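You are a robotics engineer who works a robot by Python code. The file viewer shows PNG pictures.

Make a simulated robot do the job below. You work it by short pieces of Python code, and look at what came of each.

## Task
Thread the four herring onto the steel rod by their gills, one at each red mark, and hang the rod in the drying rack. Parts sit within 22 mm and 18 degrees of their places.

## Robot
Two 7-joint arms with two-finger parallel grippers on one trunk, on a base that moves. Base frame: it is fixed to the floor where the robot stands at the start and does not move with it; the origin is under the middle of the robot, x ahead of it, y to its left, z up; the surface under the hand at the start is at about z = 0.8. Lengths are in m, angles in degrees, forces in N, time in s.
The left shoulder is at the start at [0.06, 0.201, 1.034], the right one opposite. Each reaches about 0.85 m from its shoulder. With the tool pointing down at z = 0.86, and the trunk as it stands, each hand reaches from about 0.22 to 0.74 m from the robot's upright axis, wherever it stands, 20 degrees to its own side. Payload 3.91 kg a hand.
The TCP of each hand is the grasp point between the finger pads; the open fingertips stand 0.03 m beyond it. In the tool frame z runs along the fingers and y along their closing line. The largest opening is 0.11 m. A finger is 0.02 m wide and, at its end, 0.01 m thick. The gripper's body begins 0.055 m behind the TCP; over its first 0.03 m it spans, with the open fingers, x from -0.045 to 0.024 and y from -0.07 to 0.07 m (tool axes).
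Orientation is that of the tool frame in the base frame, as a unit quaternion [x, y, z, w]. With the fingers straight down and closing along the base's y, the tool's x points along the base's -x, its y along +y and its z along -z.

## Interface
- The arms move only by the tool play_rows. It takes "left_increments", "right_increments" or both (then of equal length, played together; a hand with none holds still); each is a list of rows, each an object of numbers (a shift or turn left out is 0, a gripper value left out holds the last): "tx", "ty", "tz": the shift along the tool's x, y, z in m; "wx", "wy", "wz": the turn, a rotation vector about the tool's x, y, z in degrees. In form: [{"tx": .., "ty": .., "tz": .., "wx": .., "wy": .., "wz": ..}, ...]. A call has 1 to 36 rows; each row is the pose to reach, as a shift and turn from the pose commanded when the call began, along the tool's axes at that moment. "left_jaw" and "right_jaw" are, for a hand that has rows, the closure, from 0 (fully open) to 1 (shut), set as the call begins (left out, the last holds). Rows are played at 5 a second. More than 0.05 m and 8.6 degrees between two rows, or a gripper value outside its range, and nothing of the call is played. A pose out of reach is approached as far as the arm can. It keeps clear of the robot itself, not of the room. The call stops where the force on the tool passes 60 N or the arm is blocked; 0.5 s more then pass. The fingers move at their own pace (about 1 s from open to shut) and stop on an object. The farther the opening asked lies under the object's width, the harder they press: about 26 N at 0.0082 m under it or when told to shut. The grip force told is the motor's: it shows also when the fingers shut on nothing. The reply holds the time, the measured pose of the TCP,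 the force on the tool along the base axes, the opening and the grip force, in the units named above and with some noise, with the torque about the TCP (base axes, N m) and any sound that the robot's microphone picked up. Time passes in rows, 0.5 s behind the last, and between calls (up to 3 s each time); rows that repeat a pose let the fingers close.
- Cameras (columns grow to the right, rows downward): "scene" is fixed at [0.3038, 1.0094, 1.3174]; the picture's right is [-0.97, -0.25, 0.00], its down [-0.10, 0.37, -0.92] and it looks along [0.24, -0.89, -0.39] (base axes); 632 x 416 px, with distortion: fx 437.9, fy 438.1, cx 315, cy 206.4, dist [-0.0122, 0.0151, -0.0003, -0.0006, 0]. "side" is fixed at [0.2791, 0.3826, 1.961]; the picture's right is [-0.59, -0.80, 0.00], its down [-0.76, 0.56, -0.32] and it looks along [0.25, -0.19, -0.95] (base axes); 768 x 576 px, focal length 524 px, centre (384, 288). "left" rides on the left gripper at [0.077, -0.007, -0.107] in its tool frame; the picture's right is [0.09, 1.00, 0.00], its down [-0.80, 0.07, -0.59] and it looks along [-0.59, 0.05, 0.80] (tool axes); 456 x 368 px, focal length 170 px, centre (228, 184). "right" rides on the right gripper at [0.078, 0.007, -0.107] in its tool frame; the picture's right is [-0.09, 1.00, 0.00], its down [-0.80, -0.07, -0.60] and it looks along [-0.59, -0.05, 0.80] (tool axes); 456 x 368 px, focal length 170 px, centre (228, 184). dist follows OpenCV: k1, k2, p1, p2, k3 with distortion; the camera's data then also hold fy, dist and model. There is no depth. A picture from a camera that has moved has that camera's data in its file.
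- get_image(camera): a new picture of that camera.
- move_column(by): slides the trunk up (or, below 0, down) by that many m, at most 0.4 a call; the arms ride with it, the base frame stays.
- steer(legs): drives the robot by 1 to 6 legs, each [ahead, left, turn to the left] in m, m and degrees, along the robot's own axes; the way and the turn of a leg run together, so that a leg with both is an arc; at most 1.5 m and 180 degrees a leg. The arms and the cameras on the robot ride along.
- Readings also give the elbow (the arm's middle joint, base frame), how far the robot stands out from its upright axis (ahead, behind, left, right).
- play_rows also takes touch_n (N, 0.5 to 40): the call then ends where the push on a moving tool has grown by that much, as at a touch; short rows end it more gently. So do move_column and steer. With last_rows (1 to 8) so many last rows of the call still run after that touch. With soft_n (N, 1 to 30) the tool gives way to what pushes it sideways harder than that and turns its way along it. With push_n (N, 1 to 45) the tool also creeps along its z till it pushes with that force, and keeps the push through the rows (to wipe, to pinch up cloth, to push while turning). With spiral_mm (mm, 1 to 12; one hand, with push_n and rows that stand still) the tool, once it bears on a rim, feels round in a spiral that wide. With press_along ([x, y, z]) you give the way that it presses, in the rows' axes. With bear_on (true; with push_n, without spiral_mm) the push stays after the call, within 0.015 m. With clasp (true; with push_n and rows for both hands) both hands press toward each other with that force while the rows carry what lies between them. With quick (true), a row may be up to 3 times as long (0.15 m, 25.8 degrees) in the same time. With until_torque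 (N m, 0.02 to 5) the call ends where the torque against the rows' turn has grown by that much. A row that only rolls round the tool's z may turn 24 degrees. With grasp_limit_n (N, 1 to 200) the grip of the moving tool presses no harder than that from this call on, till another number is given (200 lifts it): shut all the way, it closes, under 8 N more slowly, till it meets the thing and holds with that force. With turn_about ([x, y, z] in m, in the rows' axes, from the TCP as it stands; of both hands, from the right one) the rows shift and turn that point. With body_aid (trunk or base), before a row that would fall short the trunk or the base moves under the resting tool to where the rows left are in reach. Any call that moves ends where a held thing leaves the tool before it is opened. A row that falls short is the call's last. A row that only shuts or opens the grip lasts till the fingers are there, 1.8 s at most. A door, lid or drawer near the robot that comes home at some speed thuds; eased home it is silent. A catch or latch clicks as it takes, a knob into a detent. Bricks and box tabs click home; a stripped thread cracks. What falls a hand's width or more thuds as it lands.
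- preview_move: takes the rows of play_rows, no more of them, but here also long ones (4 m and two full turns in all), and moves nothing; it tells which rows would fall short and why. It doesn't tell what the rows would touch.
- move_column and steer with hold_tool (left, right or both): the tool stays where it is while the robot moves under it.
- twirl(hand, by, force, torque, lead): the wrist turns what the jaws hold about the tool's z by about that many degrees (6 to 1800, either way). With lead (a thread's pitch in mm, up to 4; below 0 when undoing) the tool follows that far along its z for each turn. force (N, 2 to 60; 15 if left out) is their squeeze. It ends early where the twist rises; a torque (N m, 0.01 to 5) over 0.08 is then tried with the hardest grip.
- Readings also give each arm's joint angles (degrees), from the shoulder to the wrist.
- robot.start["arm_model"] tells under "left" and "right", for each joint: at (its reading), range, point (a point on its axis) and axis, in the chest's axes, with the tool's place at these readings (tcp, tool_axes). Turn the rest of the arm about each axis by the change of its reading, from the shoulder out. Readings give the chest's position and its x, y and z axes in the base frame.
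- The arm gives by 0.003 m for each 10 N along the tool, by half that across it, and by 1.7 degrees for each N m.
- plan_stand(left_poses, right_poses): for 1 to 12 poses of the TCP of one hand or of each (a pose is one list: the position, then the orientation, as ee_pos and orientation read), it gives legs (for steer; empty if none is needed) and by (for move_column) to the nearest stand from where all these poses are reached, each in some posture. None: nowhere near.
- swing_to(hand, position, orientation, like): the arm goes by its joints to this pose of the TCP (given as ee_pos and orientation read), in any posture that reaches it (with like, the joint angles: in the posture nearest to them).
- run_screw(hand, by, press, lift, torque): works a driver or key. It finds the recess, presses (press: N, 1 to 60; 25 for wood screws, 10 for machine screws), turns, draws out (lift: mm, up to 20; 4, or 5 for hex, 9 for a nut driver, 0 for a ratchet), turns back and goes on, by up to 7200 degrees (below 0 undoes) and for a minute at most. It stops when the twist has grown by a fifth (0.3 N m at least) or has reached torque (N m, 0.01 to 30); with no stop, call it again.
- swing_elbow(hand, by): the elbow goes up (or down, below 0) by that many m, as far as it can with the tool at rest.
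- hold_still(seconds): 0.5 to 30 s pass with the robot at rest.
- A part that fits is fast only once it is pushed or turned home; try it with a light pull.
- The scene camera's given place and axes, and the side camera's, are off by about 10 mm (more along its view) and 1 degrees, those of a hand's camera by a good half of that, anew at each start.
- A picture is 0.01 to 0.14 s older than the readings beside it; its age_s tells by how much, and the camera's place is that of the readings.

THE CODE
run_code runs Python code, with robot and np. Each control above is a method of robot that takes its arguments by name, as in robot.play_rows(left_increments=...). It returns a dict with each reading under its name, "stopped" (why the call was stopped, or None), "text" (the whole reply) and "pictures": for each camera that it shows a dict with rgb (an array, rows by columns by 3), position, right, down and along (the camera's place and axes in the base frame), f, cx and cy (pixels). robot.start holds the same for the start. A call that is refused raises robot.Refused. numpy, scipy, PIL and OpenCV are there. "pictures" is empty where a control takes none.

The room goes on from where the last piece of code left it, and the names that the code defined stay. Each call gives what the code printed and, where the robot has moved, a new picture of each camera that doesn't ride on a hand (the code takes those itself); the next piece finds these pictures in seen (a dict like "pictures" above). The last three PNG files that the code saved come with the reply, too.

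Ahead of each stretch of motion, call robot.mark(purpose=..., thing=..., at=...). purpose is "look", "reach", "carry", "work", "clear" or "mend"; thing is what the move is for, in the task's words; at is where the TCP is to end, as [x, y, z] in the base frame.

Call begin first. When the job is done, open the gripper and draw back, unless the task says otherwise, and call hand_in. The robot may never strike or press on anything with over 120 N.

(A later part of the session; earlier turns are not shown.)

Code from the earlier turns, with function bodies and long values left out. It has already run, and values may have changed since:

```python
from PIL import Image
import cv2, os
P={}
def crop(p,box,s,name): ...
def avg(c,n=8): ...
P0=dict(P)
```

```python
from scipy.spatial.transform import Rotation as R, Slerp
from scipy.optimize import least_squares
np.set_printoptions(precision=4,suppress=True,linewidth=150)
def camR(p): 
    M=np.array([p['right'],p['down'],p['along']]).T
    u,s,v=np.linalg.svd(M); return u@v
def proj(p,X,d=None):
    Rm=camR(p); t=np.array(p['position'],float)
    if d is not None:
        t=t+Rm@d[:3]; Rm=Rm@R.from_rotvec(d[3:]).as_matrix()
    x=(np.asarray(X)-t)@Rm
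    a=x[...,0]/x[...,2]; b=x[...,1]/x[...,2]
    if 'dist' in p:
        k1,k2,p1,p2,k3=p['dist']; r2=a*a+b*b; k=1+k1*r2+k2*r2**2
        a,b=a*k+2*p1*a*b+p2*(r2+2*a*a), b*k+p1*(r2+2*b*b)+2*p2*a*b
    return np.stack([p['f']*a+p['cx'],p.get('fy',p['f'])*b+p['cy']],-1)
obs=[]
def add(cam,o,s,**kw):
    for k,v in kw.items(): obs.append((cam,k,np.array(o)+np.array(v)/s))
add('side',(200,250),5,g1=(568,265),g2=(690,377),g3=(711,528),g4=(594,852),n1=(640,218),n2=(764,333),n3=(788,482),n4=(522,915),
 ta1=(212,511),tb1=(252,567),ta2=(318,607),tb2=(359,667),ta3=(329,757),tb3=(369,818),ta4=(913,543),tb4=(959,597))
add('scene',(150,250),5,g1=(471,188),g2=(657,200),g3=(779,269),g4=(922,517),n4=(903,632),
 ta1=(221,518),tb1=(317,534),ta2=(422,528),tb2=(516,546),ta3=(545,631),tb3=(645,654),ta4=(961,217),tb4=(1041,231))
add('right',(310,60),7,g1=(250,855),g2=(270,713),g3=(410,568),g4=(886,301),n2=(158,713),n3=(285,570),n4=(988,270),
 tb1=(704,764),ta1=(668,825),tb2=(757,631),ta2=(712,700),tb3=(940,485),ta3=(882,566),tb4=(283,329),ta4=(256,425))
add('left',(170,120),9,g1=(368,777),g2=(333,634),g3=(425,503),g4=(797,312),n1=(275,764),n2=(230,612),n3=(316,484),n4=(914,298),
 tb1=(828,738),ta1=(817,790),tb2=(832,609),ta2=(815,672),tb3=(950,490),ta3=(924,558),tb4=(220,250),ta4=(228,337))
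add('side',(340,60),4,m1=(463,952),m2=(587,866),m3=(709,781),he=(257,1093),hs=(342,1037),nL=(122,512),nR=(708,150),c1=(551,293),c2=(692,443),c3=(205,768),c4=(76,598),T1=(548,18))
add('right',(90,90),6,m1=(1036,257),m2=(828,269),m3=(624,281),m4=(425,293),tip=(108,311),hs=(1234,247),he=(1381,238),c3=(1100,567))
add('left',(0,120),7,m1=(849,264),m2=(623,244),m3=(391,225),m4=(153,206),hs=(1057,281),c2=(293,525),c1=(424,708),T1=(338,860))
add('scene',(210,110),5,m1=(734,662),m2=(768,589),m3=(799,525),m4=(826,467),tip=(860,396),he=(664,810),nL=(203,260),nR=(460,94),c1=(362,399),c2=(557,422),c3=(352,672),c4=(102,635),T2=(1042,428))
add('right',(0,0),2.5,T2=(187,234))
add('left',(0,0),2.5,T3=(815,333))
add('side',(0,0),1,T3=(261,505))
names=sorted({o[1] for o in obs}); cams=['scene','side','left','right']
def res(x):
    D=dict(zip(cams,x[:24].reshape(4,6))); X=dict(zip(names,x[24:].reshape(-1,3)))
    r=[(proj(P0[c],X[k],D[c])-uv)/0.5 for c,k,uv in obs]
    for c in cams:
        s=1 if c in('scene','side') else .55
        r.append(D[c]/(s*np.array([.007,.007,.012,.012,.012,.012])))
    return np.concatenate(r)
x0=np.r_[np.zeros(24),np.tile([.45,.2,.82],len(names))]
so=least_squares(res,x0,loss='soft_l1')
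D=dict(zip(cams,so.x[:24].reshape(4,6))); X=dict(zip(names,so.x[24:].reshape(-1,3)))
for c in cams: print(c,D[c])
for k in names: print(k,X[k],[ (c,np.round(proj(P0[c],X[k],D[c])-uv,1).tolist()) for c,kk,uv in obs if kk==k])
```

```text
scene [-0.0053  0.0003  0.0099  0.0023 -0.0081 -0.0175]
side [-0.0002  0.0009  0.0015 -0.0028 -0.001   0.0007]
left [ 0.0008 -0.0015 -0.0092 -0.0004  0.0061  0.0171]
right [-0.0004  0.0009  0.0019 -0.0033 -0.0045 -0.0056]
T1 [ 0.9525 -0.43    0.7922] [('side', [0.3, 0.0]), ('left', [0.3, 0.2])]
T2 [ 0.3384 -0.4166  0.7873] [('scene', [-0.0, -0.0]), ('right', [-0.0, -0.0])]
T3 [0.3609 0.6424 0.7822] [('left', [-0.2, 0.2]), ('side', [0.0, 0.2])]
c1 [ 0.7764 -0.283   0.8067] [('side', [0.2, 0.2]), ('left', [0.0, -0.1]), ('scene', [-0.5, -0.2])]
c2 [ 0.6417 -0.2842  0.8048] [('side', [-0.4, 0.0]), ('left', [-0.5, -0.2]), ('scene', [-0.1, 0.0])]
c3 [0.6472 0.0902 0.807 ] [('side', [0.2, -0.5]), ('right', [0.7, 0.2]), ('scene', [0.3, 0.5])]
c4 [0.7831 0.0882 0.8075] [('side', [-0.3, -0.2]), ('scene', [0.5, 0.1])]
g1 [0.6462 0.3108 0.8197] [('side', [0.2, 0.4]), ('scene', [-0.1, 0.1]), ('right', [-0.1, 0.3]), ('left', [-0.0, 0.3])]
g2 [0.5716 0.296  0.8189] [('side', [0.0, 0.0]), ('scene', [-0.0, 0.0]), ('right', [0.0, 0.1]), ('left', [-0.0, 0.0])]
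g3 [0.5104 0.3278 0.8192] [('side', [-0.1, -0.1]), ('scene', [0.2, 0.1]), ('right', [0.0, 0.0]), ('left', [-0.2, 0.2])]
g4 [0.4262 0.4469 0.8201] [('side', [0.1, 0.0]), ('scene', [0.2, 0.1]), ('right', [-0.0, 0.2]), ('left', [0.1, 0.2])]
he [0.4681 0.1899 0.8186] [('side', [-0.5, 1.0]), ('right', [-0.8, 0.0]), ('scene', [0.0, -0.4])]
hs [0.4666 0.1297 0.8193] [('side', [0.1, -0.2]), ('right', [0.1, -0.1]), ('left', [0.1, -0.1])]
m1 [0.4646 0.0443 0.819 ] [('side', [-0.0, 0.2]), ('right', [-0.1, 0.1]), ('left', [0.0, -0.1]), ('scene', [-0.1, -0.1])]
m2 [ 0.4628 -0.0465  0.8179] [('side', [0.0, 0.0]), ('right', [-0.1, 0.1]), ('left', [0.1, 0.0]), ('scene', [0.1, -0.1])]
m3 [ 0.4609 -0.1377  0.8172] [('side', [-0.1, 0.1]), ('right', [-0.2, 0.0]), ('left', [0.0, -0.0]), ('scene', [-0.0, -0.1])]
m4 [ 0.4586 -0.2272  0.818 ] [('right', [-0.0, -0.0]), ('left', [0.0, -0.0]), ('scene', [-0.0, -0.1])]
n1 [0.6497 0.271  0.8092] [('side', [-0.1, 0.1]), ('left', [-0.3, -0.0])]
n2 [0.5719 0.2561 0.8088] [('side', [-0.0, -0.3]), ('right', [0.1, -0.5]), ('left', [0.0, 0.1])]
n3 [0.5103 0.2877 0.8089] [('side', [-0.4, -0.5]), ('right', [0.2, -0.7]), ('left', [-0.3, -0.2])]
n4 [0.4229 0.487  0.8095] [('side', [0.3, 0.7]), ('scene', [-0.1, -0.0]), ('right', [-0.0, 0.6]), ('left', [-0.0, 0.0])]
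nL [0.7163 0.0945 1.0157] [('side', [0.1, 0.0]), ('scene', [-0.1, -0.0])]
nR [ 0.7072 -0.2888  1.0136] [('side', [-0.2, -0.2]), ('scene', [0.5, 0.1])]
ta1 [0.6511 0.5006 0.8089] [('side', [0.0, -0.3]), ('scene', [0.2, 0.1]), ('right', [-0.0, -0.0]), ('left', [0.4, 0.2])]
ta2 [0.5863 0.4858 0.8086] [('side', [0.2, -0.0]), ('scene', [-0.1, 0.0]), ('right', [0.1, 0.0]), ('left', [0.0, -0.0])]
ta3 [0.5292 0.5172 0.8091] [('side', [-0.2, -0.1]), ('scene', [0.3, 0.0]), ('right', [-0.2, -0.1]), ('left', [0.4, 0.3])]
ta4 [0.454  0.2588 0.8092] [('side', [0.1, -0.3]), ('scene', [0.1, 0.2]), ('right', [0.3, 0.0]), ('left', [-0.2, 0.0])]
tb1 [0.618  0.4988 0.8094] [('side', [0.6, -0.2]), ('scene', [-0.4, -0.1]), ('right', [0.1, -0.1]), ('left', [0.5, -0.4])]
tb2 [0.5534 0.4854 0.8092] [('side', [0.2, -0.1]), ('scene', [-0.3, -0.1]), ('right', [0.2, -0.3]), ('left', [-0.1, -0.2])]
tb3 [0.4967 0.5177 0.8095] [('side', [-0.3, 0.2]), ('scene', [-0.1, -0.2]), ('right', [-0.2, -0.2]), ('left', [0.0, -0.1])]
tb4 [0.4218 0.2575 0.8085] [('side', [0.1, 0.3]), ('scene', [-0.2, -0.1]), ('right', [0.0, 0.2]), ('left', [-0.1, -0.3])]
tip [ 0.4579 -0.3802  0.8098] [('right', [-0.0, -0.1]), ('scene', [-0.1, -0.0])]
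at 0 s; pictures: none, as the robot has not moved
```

```python
r=robot.get_image(camera='left'); print(r['text']); print(r.keys())
def ortho(p,d,z,xr,yr,res_,name=None,grid=0.02):
    xs=np.arange(xr[1],xr[0],-res_); ys=np.arange(yr[1],yr[0],-res_)
    G=np.stack(list(np.meshgrid(xs,ys,indexing='ij'))+[np.full((len(xs),len(ys)),z)],-1)
    uv=(proj(p,G,d)-0.5).astype(np.float32)
    im=cv2.remap(p['rgb'],uv[...,0],uv[...,1],cv2.INTER_CUBIC)
    if grid:
        ov=im.copy()
        for x in np.arange(np.ceil(xr[0]/grid)*grid,xr[1],grid):
            i=int(round((xr[1]-x)/res_)); cv2.line(ov,(0,i),(im.shape[1],i),(0,255,0),1); cv2.putText(im,'%.2f'%x,(0,i),0,.45,(255,255,0),1)
        for y in np.arange(np.ceil(yr[0]/grid)*grid,yr[1],grid):
            j=int(round((yr[1]-y)/res_)); cv2.line(ov,(j,0),(j,im.shape[0]),(0,255,0),1); cv2.putText(im,'%.2f'%y,(j,12),0,.45,(255,255,0),1)
        im=cv2.addWeighted(im,.75,ov,.25,0)
    if name: Image.fromarray(im).save(name)
    return im
ortho(P0['side'],D['side'],0.809,(0.36,0.72),(0.2,0.56),0.0003,'a.png')
crop(P0['scene'],(370,0,540,190),6,'b.png')
# card rectified
src=np.float32([[48,625],[1018,70],[1265,615],[495,1105]])/5+np.float32([90,120])-.5
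H=cv2.getPerspectiveTransform(src,np.float32([[0,0],[1200,0],[1200,850],[0,850]]))
Image.fromarray(cv2.warpPerspective(P0['side']['rgb'],H,(1200,850),flags=cv2.INTER_CUBIC)).save('c.png')
r=robot.preview_move(left_increments=[dict(tx=-0.17,ty=-0.42,tz=0.2,wz=-90)]); print(r)
```

```text
taken
dict_keys(['stopped', 'text', 'taken', 'pictures'])
{'stopped': None, 'text': 'left hand would fall short: row 1 (row 1: the arm would meet the other arm; short by 0.181 m and 33.0 degrees; no clear posture reaches the last pose from here; it does with the base -0.1 m ahead and 0.0 to the left; it does with the tool turned by [-11.0, 11.0, 0.0] degrees about the base axes; with body_aid the robot looks for a place from which the rows are in reach)', 'left hand would fall short': 'row 1 (row 1: the arm would meet the other arm; short by 0.181 m and 33.0 degrees; no clear posture reaches the last pose from here; it does with the base -0.1 m ahead and 0.0 to the left; it does with the tool turned by [-11.0, 11.0, 0.0] degrees about the base axes; with body_aid the robot looks for a place from which the rows are in reach)', 'pictures': {}}
at 0 s; pictures: scene, side, a.png, b.png, c.png
```

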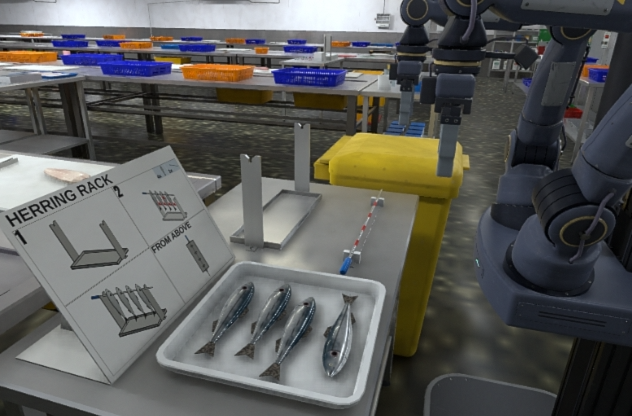

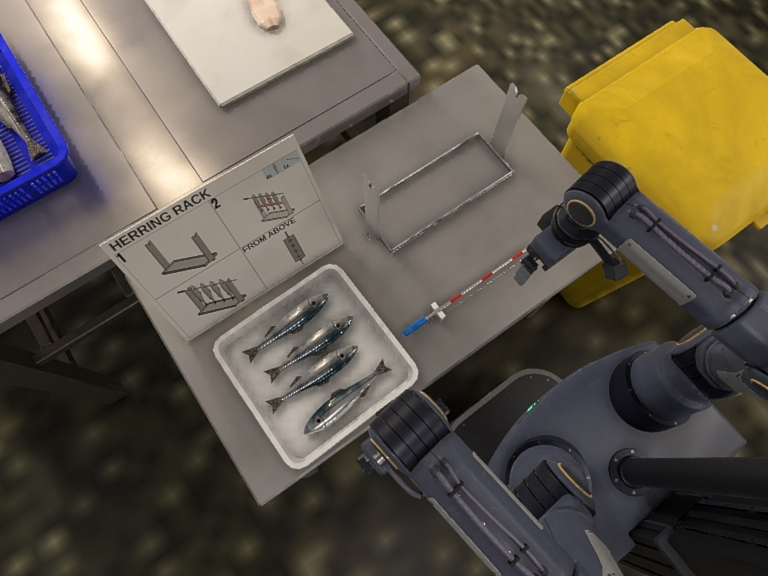

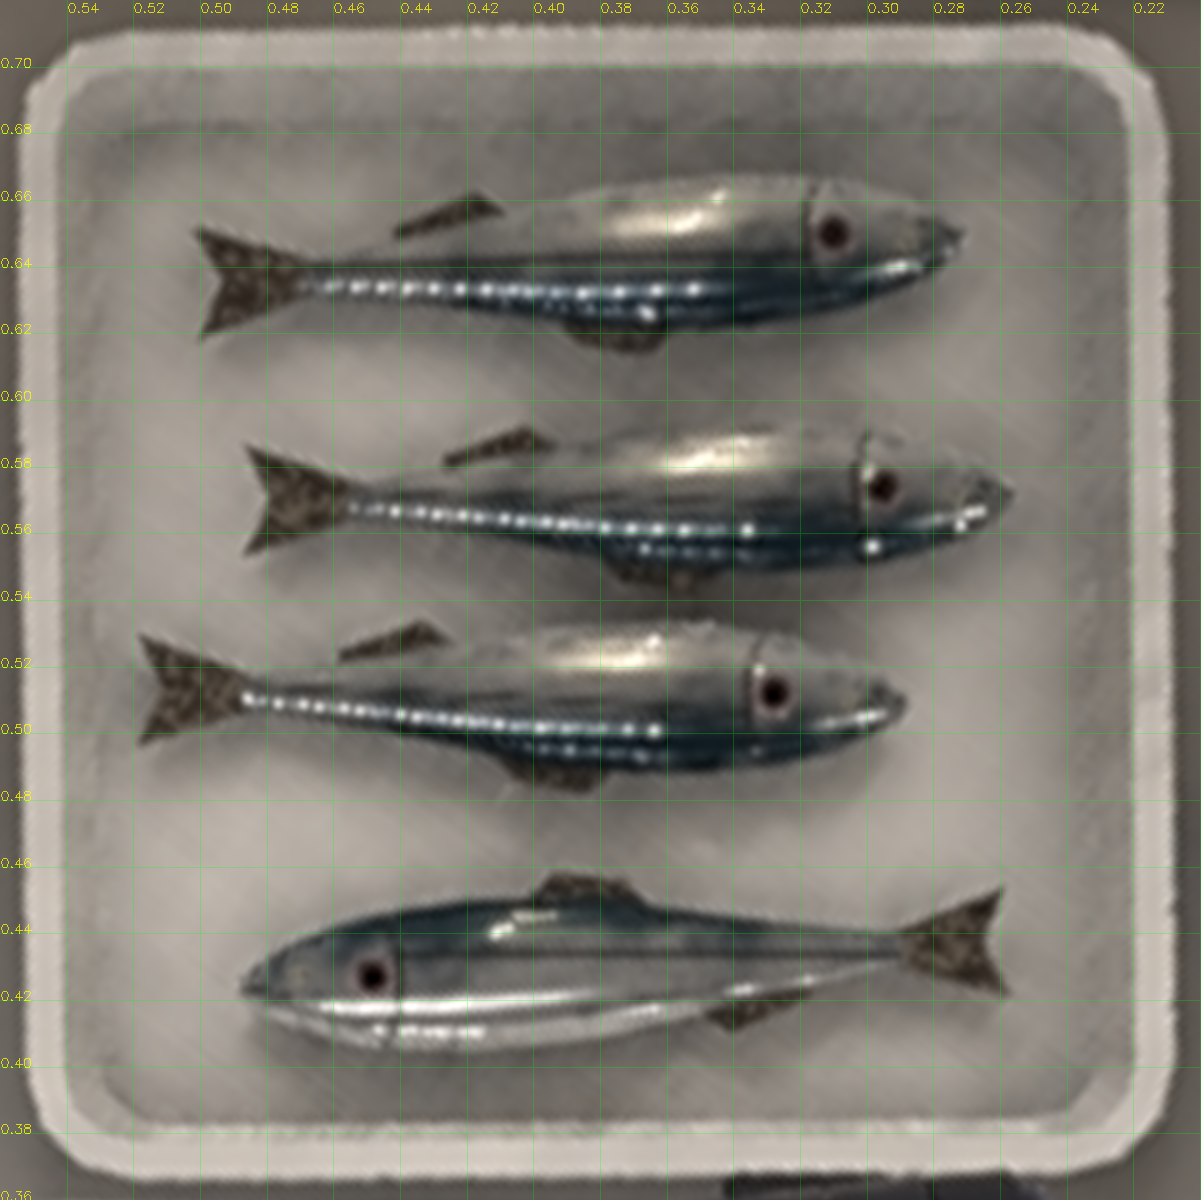

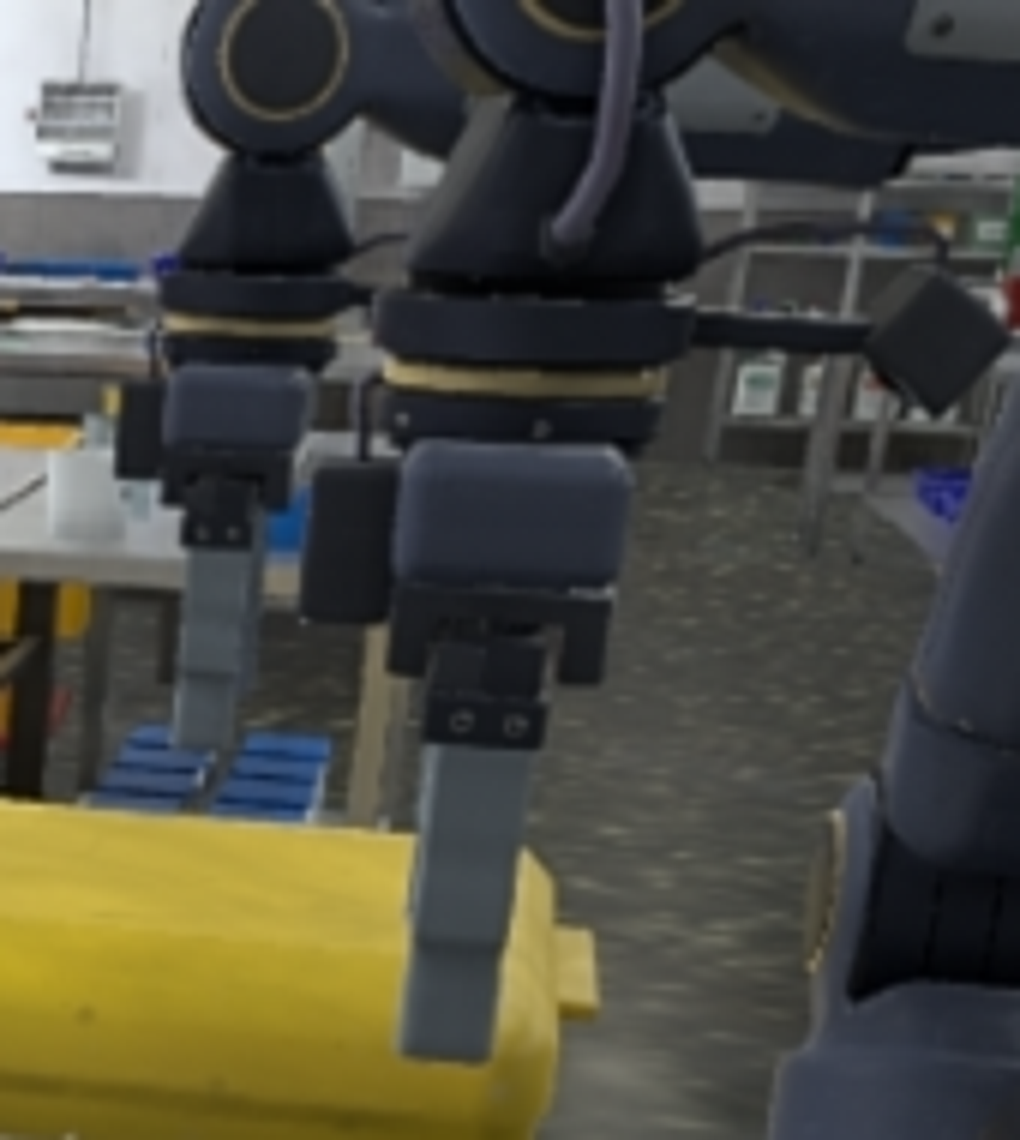

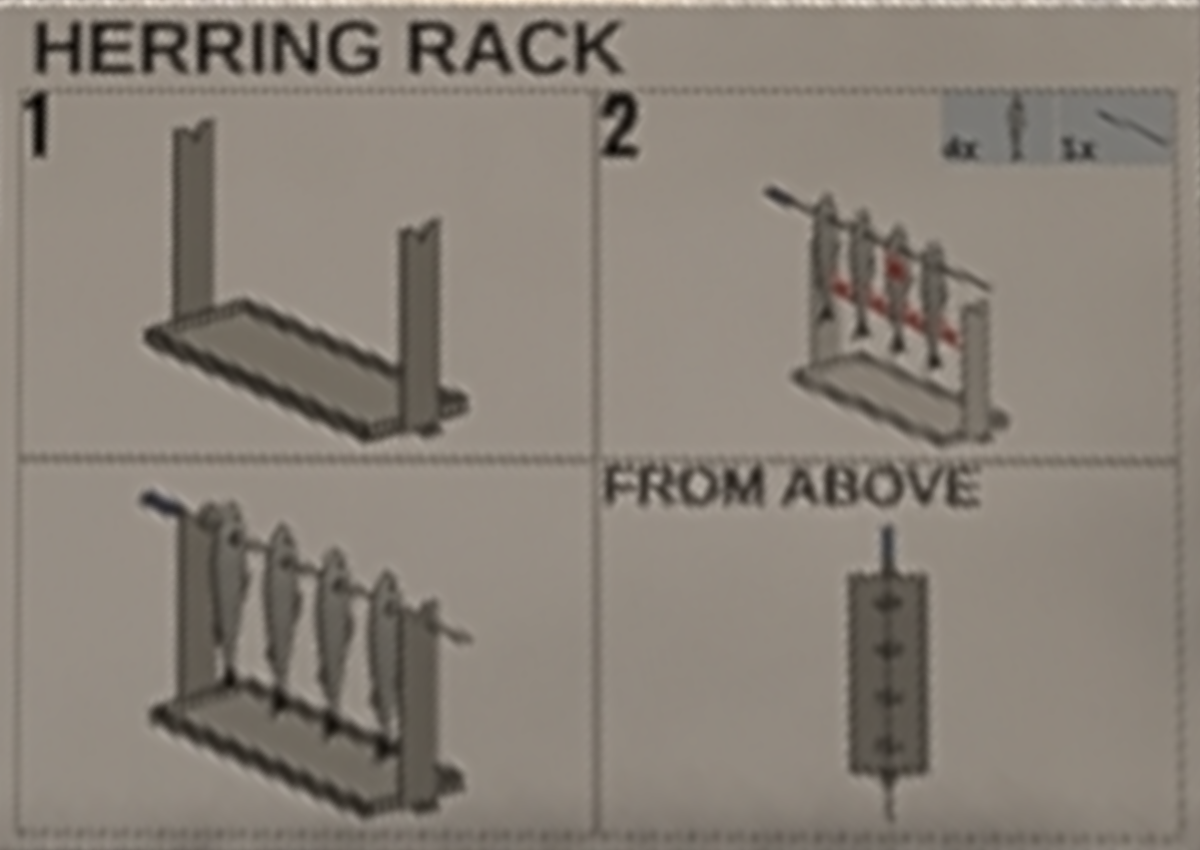

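```python
ps=avg('scene',16); pd=avg('side',16); pr=avg('right',16)
def enh(p,box,s,name,lo=None,hi=None):
    im=Image.fromarray(p['rgb']).crop(box); im=im.resize((int(im.width*s),int(im.height*s)),Image.LANCZOS)
    a=np.asarray(im).astype(float); lo=np.percentile(a,.5) if lo is None else lo; hi=np.percentile(a,99.5) if hi is None else hi
    Image.fromarray(np.clip((a-lo)/(hi-lo)*255,0,255).astype(np.uint8)).save(name)
enh(ps,(85,275,175,342),14,'a.png')
enh(pd,(172,270,252,322),16,'b.png')
enh(pr,(362,195,422,242),18,'c.png'); Image.open('c.png').rotate(180).save('c.png')
```

```text
at 0 s; pictures: a.png, b.png, c.png
```

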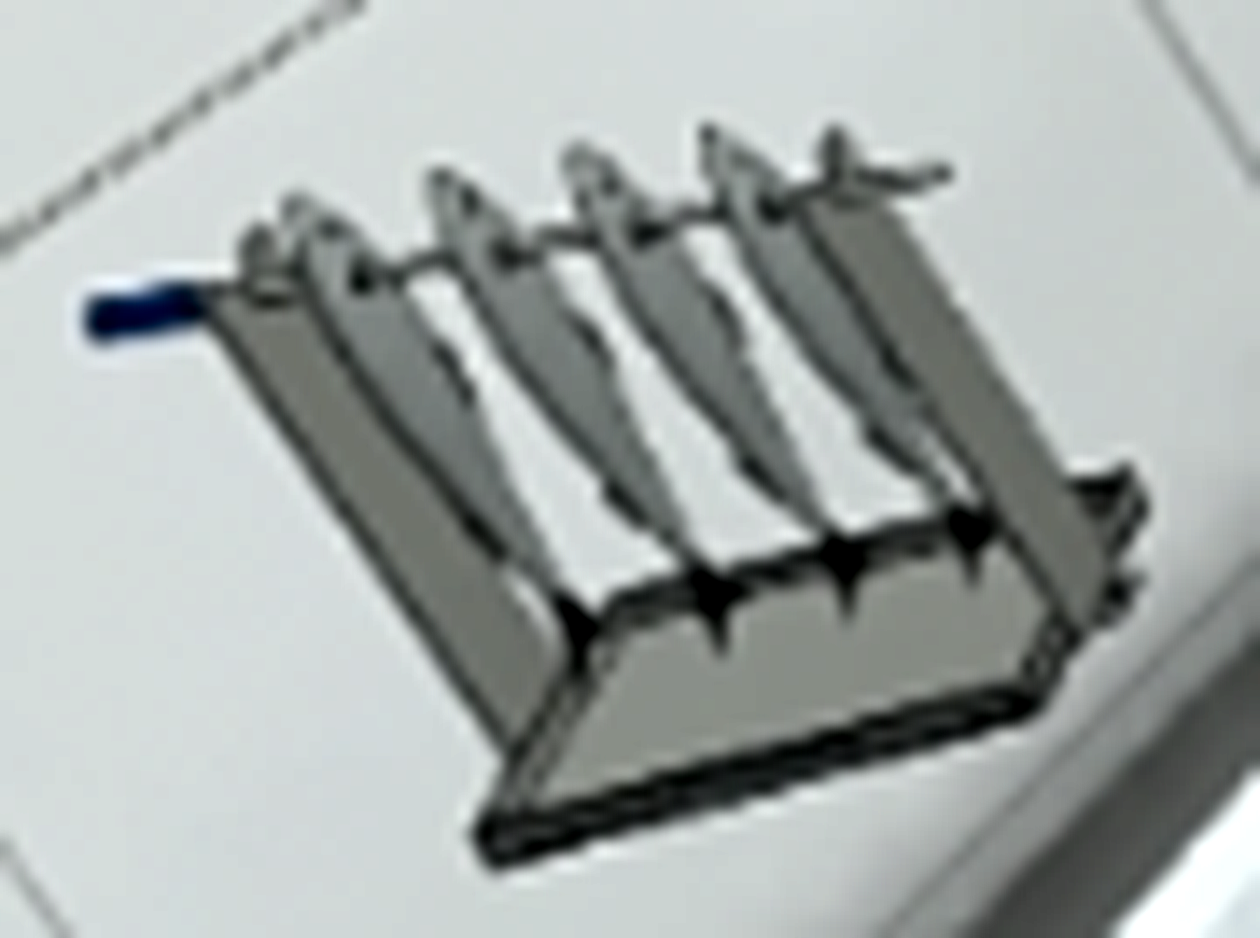

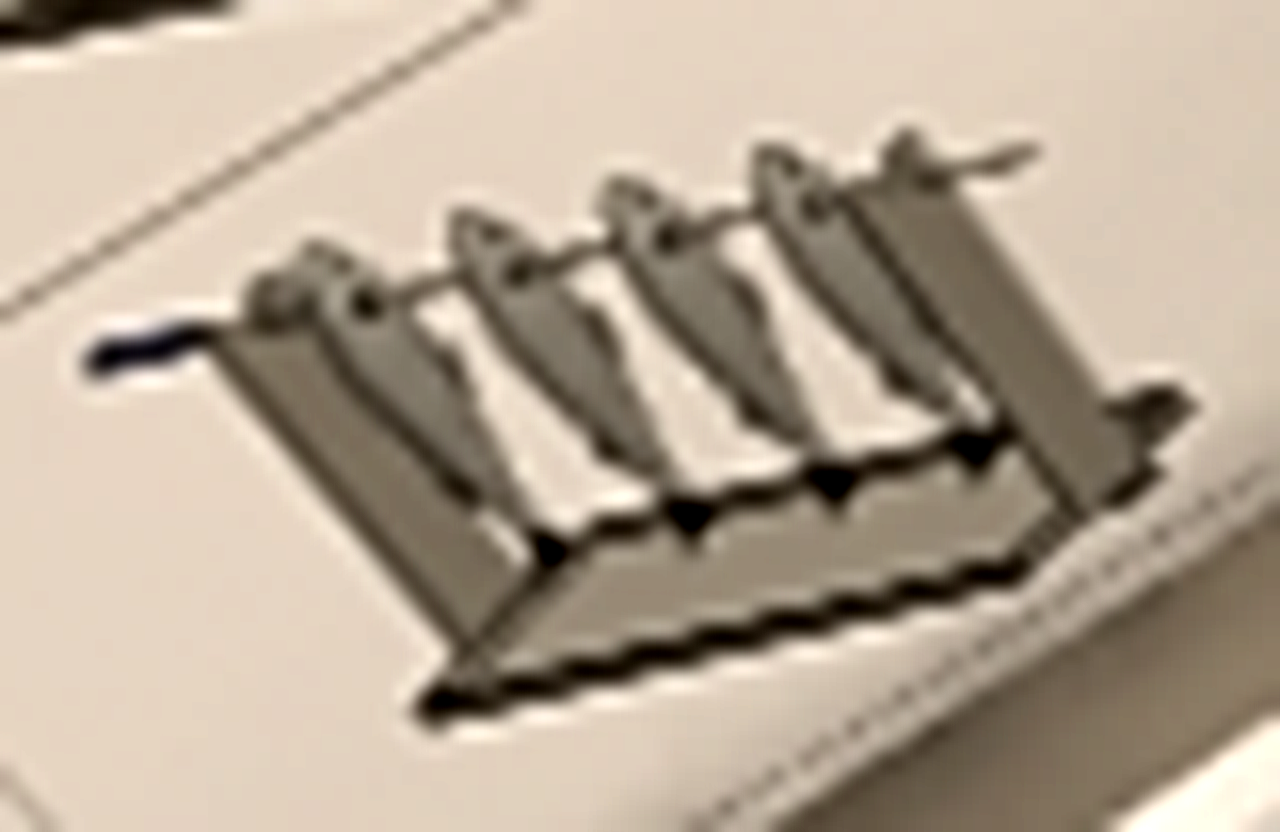

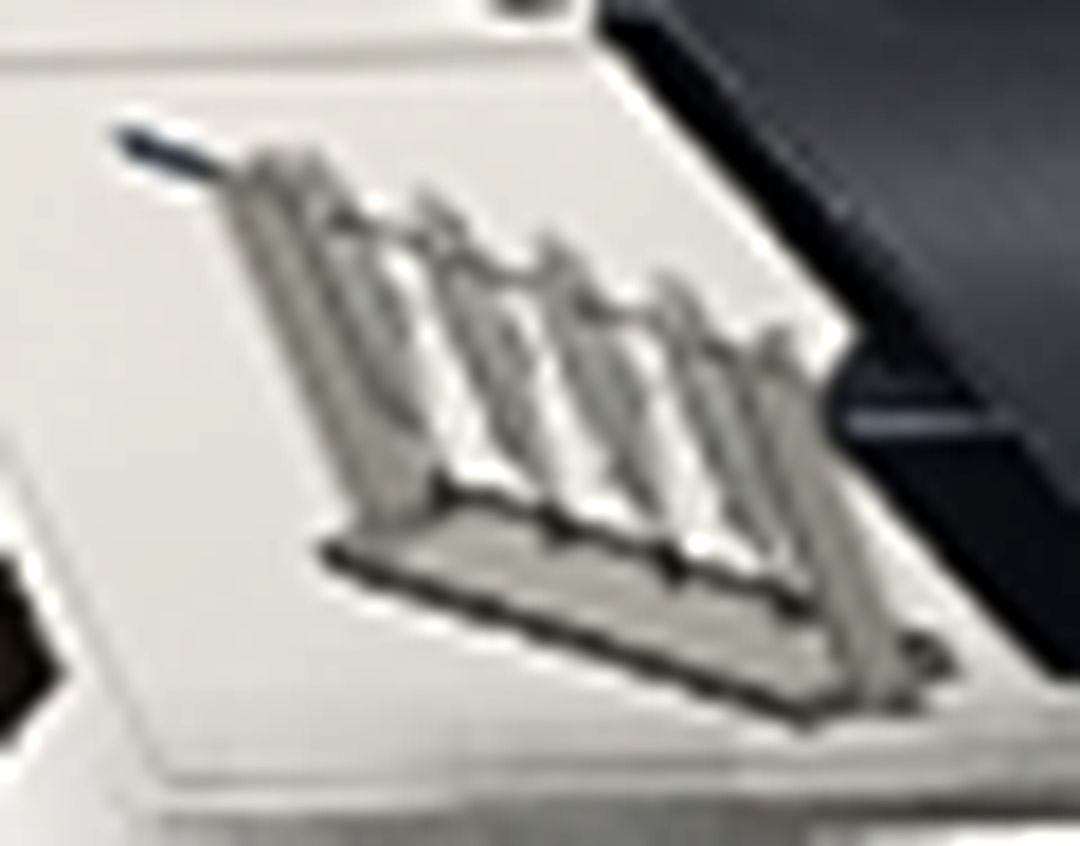

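```python
from scipy.ndimage import gaussian_filter1d
def Rz(a): return R.from_euler('z',a,degrees=True)
def Rx(a): return R.from_euler('x',a,degrees=True)
def Ry(a): return R.from_euler('y',a,degrees=True)
R0=R.from_quat([0,1,0,0])
A=np.array
last=robot.start
def meas(h,r=None):
    r=r or last; return A(r[h+'_ee_pos'],float),R.from_quat(r[h+'_orientation'])
cmd={h:(meas(h)[0],R0) for h in('left','right')}
def dense(start,wps,dp=0.04,da=7.5,smooth=0.8):
    W=[start]+[(A(p,float),r) for p,r in wps]
    L=[max(np.linalg.norm(b[0]-a[0])/dp,np.degrees((b[1]*a[1].inv()).magnitude())/da,1e-3) for a,b in zip(W,W[1:])]
    S=np.r_[0,np.cumsum(L)]; s=np.linspace(0,S[-1],600)
    p=np.stack([np.interp(s,S,[w[0][i] for w in W]) for i in range(3)],1)
    q=Slerp(S,R.concatenate([w[1] for w in W]))(np.clip(s,0,S[-1])).as_quat()
    for i in range(1,len(q)):
        if q[i]@q[i-1]<0: q[i]*=-1
    Y=np.c_[p,q]
    if smooth and len(W)>2:
        sg=min(smooth/(S[-1]/599),120); n=599
        E=np.r_[2*Y[0]-Y[n:0:-1],Y,2*Y[-1]-Y[-2:-n-2:-1]]
        Y=gaussian_filter1d(E,sg,axis=0)[n:n+600]
    return Y,S[-1]
def profile(n,ramp=2.5):
    t=np.arange(n)+.5; v=np.minimum(1,np.minimum(t,n-t)/ramp); return np.cumsum(v)/v.sum()
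def plan(n=None,dp=0.04,da=7.5,smooth=0.8,ramp=2.5,frm=None,**hw):
    frm=frm or cmd
    dn={h:dense(frm[h],w,dp,da,smooth) for h,w in hw.items()}
    n=n or max(3,int(np.ceil(max(d[1] for d in dn.values())+ramp)))
    u=profile(n,ramp)*599
    out={}
    for h,(Y,_) in dn.items():
        Z=np.stack([np.interp(u,np.arange(600),Y[:,i]) for i in range(7)],1)
        out[h]=[(z[:3],R.from_quat(z[3:])) for z in Z]
    return out
def rows(h,poses):
    p0,r0=cmd[h]; o=[]
    for p,r in poses:
        t=r0.inv().apply(A(p)-p0); w=np.degrees((r0.inv()*r).as_rotvec())
        o.append(dict(zip(['tx','ty','tz','wx','wy','wz'],map(float,np.r_[t,w]))))
    return o
def prev(pl):
    return robot.preview_move(**{h+'_increments':rows(h,v) for h,v in pl.items()})['text']
LOG=[]
def show(r,hs=('left','right')):
    print('t',r.get('clock'),'stopped:',r['stopped'],'| chest',r.get('chest position'),[ (k,r[k]) for k in r if 'sound' in k or 'hear' in k])
    for h in hs:
        p,q=meas(h,r); print(' ',h,p,'err mm',np.round((p-cmd[h][0])*1e3,1),'deg',np.round(np.degrees((q*cmd[h][1].inv()).as_rotvec()),2),'F',r[h+'_contact_force'],'T',r[h+'_wrist_torque'],'open',r[h+'_opening'],r[h+'_gripper_force'],'\n     J',r[h+'_joint angles'],'elb',r[h+'_elbow'])
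    ex=[k for k in r if k not in robot.start and k!='pictures']
    if ex: print('  extra',{k:r[k] for k in ex})
def play(pl,**kw):
    global last
    r=robot.play_rows(**{h+'_increments':rows(h,v) for h,v in pl.items()},**kw)
    last=r; LOG.append(r)
    for h,v in pl.items(): cmd[h]=(A(v[-1][0],float),v[-1][1]) if not r['stopped'] else meas(h,r)
    show(r); return r
def jaw(w): return float(np.clip(1-w/0.11,0,1))
TH=35
def Rfish(u,w):  # tool orientation for fish with head direction u, upper side w
    u=A(u,float); w=A(w,float); w/=np.linalg.norm(w); u=u-w*(u@w); u/=np.linalg.norm(u)
    s,c=np.sin(np.radians(TH)),np.cos(np.radians(TH))
    z=s*u-c*w; x=c*u+s*w
    return R.from_matrix(np.c_[x,np.cross(z,x),z])
RH=Rx(90)*R0
H=A([0.49,-0.28,1.15])
RT=Rfish([0,0,1],[0,1,0])
Lw=[(A([.42,.15,1.1]),Rz(45)*R0),(A([.462,-.085,.95]),Rz(88.7)*R0),(A([.462,-.085,.84]),Rz(88.7)*R0),(A([.49,0.05,1.17]),Rz(80)*R0),(A([.49,0.05,1.17]),Rz(0)*R0),(A([.49,-0.03,1.17]),Rz(-90)*R0),
 (A([.45,.42,1.2]),Rz(-90)*R0),(A([.43,.42,.9]),Rz(-90)*R0),(A([.43,.40,.83]),Rfish([0,1,0],[0,0,1])),(A([.45,.42,.95]),Rfish([-1,0,0],[0,0,1])),(A([.48,.40,1.0]),Rfish([0,-1,0],[0,0,1])),(A([.49,.29,1.10]),RT),(A([.49,-.14,1.10]),RT)]
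Rw=[(A([.44,-.25,1.15]),Rx(45)*R0)]+[(H+[0,-.08,0],RH)]*4+[(H,RH)]*(len(Lw)-5)
print(prev(dict(left=Lw,right=Rw)))
```

```text
right hand would fall short: row 1, 2, 3, 4, 5, 6, 7, 8, 9, 10, 11, 12, 13 (row 1: joint 1 at its end (1 is at the shoulder); short by 0.031 m and 6.0 degrees; another posture of the arm reaches the last pose; with body_aid the robot looks for a place from which the rows are in reach)
at 0 s; pictures: scene, side
```

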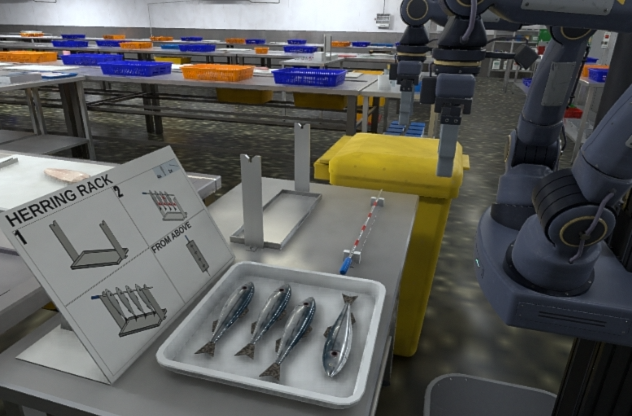

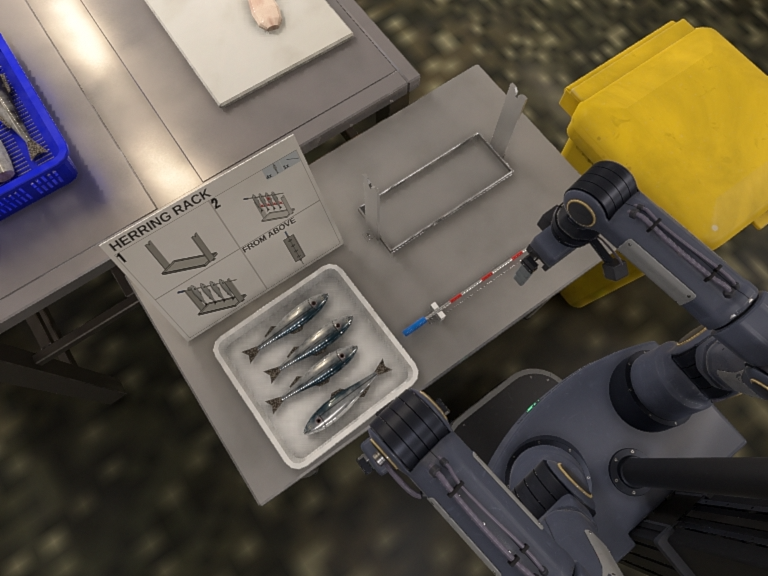

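```python
AM=robot.start['arm_model']
def fk(h,q,chest=None,pts=False):
    m=AM[h]; c=A(last['chest position'] if chest is None else chest)
    Rm=np.eye(3); t=np.zeros(3); PP=[]
    for i in range(7):
        p=A(m['point'][i]); a=A(m['axis'][i]); a=a/np.linalg.norm(a)
        PP.append(Rm@p+t+c)
        Q=cv2.Rodrigues(a*np.radians(q[i]-m['at'][i]))[0]
        t=t+Rm@(p-Q@p); Rm=Rm@Q
    p=Rm@A(m['tcp'])+t+c; ro=R.from_matrix(Rm@A(m['tool_axes']).T)
    return (p,ro,A(PP)) if pts else (p,ro)
def ik(h,p,ro,q0,chest=None,w=1e-4,qref=None):
    rg=A(AM[h]['range']); qref=A(q0 if qref is None else qref,float)
    def f(q):
        a,b=fk(h,q,chest); return np.r_[(a-p)*10,(b*ro.inv()).as_rotvec()*2,(q-qref)*w]
    s=least_squares(f,np.clip(q0,rg[:,0]+1.1,rg[:,1]-1.1),bounds=(rg[:,0]+1,rg[:,1]-1),max_nfev=60)
    return s.x,np.linalg.norm(s.fun[:6])
rng=np.random.default_rng(0)
def survey(h,p,ro,chest=None,n=30):
    rg=A(AM[h]['range']); o=[]
    for i in range(n):
        q,e=ik(h,p,ro,rng.uniform(rg[:,0],rg[:,1])*.8,chest)
        if e<3e-3: o.append((np.min(np.minimum(q-rg[:,0],rg[:,1]-q)),q,fk(h,q,chest,True)[2][3]))
    o.sort(key=lambda t:-t[0])
    for m,q,e in o[:12]: print(round(m),q.round(0),e.round(2))
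print('right hold'); survey('right',H,RH,n=40)
q,e=ik('right',H+[0,-.08,0],RH,last['right_joint angles']); print(q,e)
print('left thread start'); survey('left',A([.49,.29,1.10]),RT)
print('left thread end'); survey('left',A([.49,-.14,1.10]),RT)
```

```text
right hold
29 [65. 58. 84. 71. 12. 86.  7.] [ 0.18 -0.51  1.11]
28 [ 62.  77. 112.  71. -18.  87.  28.] [ 0.21 -0.5   1.  ]
24 [60. 45. 61. 71. 31. 91. -7.] [ 0.18 -0.48  1.19]
18 [ 52.  39.  43.  71.  42.  97. -14.] [ 0.19 -0.45  1.22]
17 [ 51.  38.  40.  71.  44.  98. -15.] [ 0.19 -0.44  1.23]
15 [ 46.  36.  31.  71.  49. 100. -17.] [ 0.2  -0.43  1.24]
14 [-115.  -59.  -94.   71.   10.   86.    8.] [ 0.18 -0.51  1.1 ]
12 [ 53.  90. 135.  71. -40.  95.  43.] [ 0.26 -0.46  0.94]
11 [  53.   91.  136.   71.  139.  -96. -137.] [ 0.26 -0.45  0.94]
11 [ 38.  34.  18.  71.  55. 104. -21.] [ 0.21 -0.41  1.26]
10 [ 37.  34.  16.  71.  55. 105. -21.] [ 0.21 -0.4   1.26]
9 [  47.   36.   33.   71. -132. -100.  163.] [ 0.2  -0.43  1.24]
[ 62.1508  53.1005  68.704   55.5646  22.1606 102.8427   1.5252] 4.3415659872464555e-05
left thread start
18 [60. 61. 54. 79. 53. 97. 67.] [0.21 0.5  1.1 ]
18 [  60.   60.   52.   79. -126.  -97. -114.] [0.21 0.5  1.11]
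16 [59. 59. 50. 79. 56. 99. 65.] [0.21 0.49 1.11]
16 [58. 58. 48. 79. 57. 99. 65.] [0.21 0.49 1.12]
15 [ 58.  58.  48.  79.  57. 100.  65.] [0.21 0.49 1.12]
10 [ 53.  54.  38.  79.  63. 105.  62.] [0.22 0.47 1.15]
7 [  49.   52.   31.   78. -112. -108. -120.] [0.23 0.46 1.16]
5 [ 48.  51.  28.  79.  69. 110.  59.] [0.24 0.46 1.17]
2 [ 44.  50.  22.  79.  72. 113.  58.] [0.25 0.45 1.18]
1 [ 52. 117. 143.  79. 147. -84. -52.] [0.24 0.37 0.81]
1 [-111.  -83.  -92.   79. -158.  -81.  -93.] [0.18 0.51 0.97]
1 [ 43.  50.  20.  79.  74. 114.  58.] [0.25 0.44 1.18]
left thread end
47 [ 7. 70. 38. 88. 89. 68. 24.] [0.37 0.28 1.13]
46 [ 6. 69. 37. 88. 89. 69. 24.] [0.37 0.27 1.14]
45 [ 5. 69. 36. 88. 90. 70. 24.] [0.37 0.27 1.14]
42 [ 3. 67. 32. 88. 93. 73. 24.] [0.37 0.26 1.15]
41 [ 2. 67. 31. 88. 94. 74. 24.] [0.37 0.26 1.16]
40 [15. 78. 54. 88. 75. 55. 26.] [0.38 0.31 1.07]
32 [ -7.  63.  17.  88. 103.  83.  25.] [0.36 0.22 1.19]
27 [-12.  62.  10.  88. 107.  88.  26.] [0.35 0.2  1.2 ]
26 [  22.   92.   72.   88. -128.  -40. -144.] [0.37 0.32 0.98]
21 [  19.   84.   62.   88. -114.  -48. -151.] [0.38 0.32 1.03]
19 [  17.   80.   57.   88. -108.  -52. -153.] [0.38 0.31 1.05]
17 [  -5.   63.   19.   88.  -79.  -82. -155.] [0.36 0.23 1.19]
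at 0 s; pictures: none, as the robot has not moved
```

```python
q0=A(last['right_joint angles']); q1=A([62.15,53.1,68.7,55.56,22.16,102.84,1.5])
Hpre=H+[0,-.075,0]
Rw=[fk('right',q0+(q1-q0)*t) for t in np.linspace(0,1,8)[1:-1]]+[(Hpre,RH)]
for p,r in Rw: print(p,np.degrees((r*R0.inv()).as_rotvec()))
Lw=[(A([.42,.22,1.12]),Rz(35)*R0),(A([.462,-.06,1.0]),Rz(85)*R0),(A([.462,-.075,.92]),Rz(88.7)*R0)]
pl=plan(left=Lw,right=Rw); print(len(pl['left'])); print(prev(pl))
```

```text
[ 0.3733 -0.0666  1.2215] [13.9382 -4.9541  2.0881]
[ 0.3742 -0.1154  1.274 ] [27.6963 -8.3878  3.5919]
[ 0.3816 -0.1766  1.3022] [ 41.2718 -10.2864   4.3861]
[ 0.3981 -0.241   1.303 ] [ 54.506  -10.5085   4.4214]
[ 0.4237 -0.2988  1.2758] [67.2005 -8.9292  3.6814]
[ 0.456  -0.3408  1.2233] [79.1196 -5.4524  2.1893]
[ 0.49  -0.355  1.15 ] [90.  0.  0.]
17
every row is in reach
at 0 s; pictures: scene, side
```

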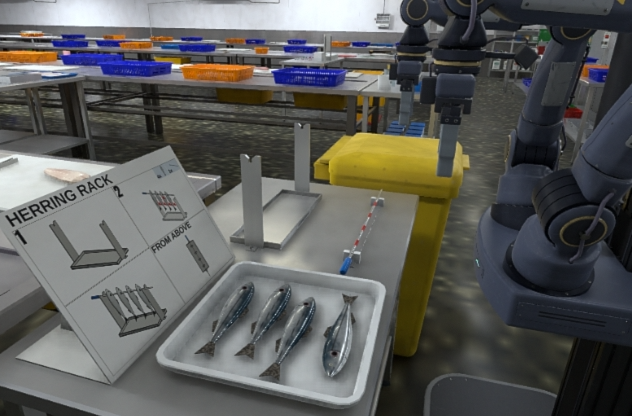

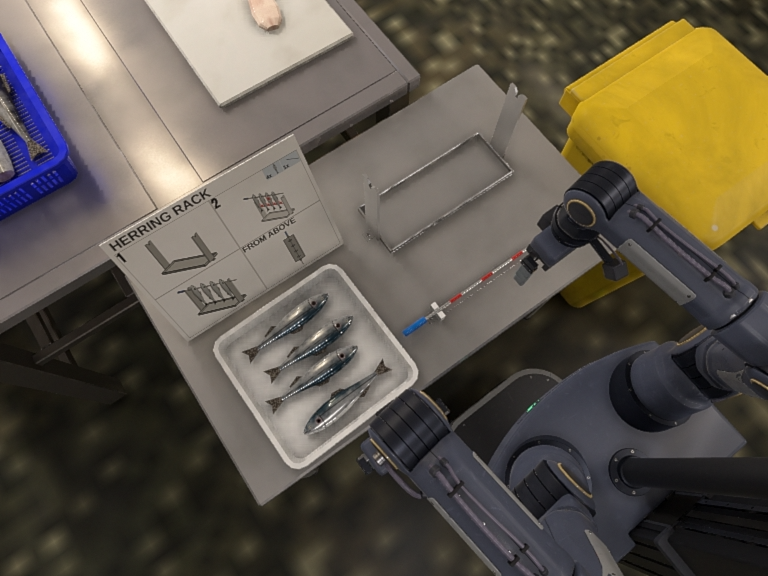

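```python
pl=plan(n=20,left=Lw,right=Rw)
print(min(np.linalg.norm(a[0]-b[0]) for a,b in zip(pl['left'],pl['right'])))
t=prev(dict(left=pl['left']+[(A([.462,-.075,.83]),Rz(88.7)*R0)]*2,right=pl['right']+[(H,RH),(H,Rx(6)*RH)])); print(t)
if t=='every row is in reach':
    robot.mark(purpose='reach',thing='steel rod',at=[.462,-.075,.832])
    play(pl,left_jaw=jaw(0.045),right_jaw=jaw(0.05))
    P1={c:avg(c) for c in cams}; L1=last
    crop(P1['left'],(0,0,456,368),2.5,'a.png'); crop(P1['right'],(0,0,456,368),2.5,'b.png')
```

```text
0.36027562654140594
every row is in reach
t 5.0 stopped: None | chest [0.0028, -0.0022, 1.0336] []
  left [ 0.4608 -0.078   0.9245] err mm [-1.2 -3.   4.5] deg [ 0.16  0.16 -0.24] F [0.2, -0.3, -0.5] T [0.02, 0.02, 0.04] open 0.0454 0.0 
     J [-31.4, 52.4, 8.1, 80.7, -25.4, 62.3, 140.5] elb [0.2874, 0.1407, 1.2753]
  right [ 0.4885 -0.3573  1.1492] err mm [-1.5 -2.3 -0.8] deg [-0.08 -0.24 -0.08] F [-0.9, 0.1, 0.0] T [0.01, -0.01, -0.03] open 0.0505 0.1 
     J [63.0, 51.9, 68.2, 57.7, 23.2, 101.9, 0.3] elb [0.1799, -0.4963, 1.1473]
  extra {"left joints allow a turn about the tool's z of": [330.0, -80.0], "right joints allow a turn about the tool's z of": [180.0, -210.0]}
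at 5 s; pictures: scene, side, a.png, b.png
```

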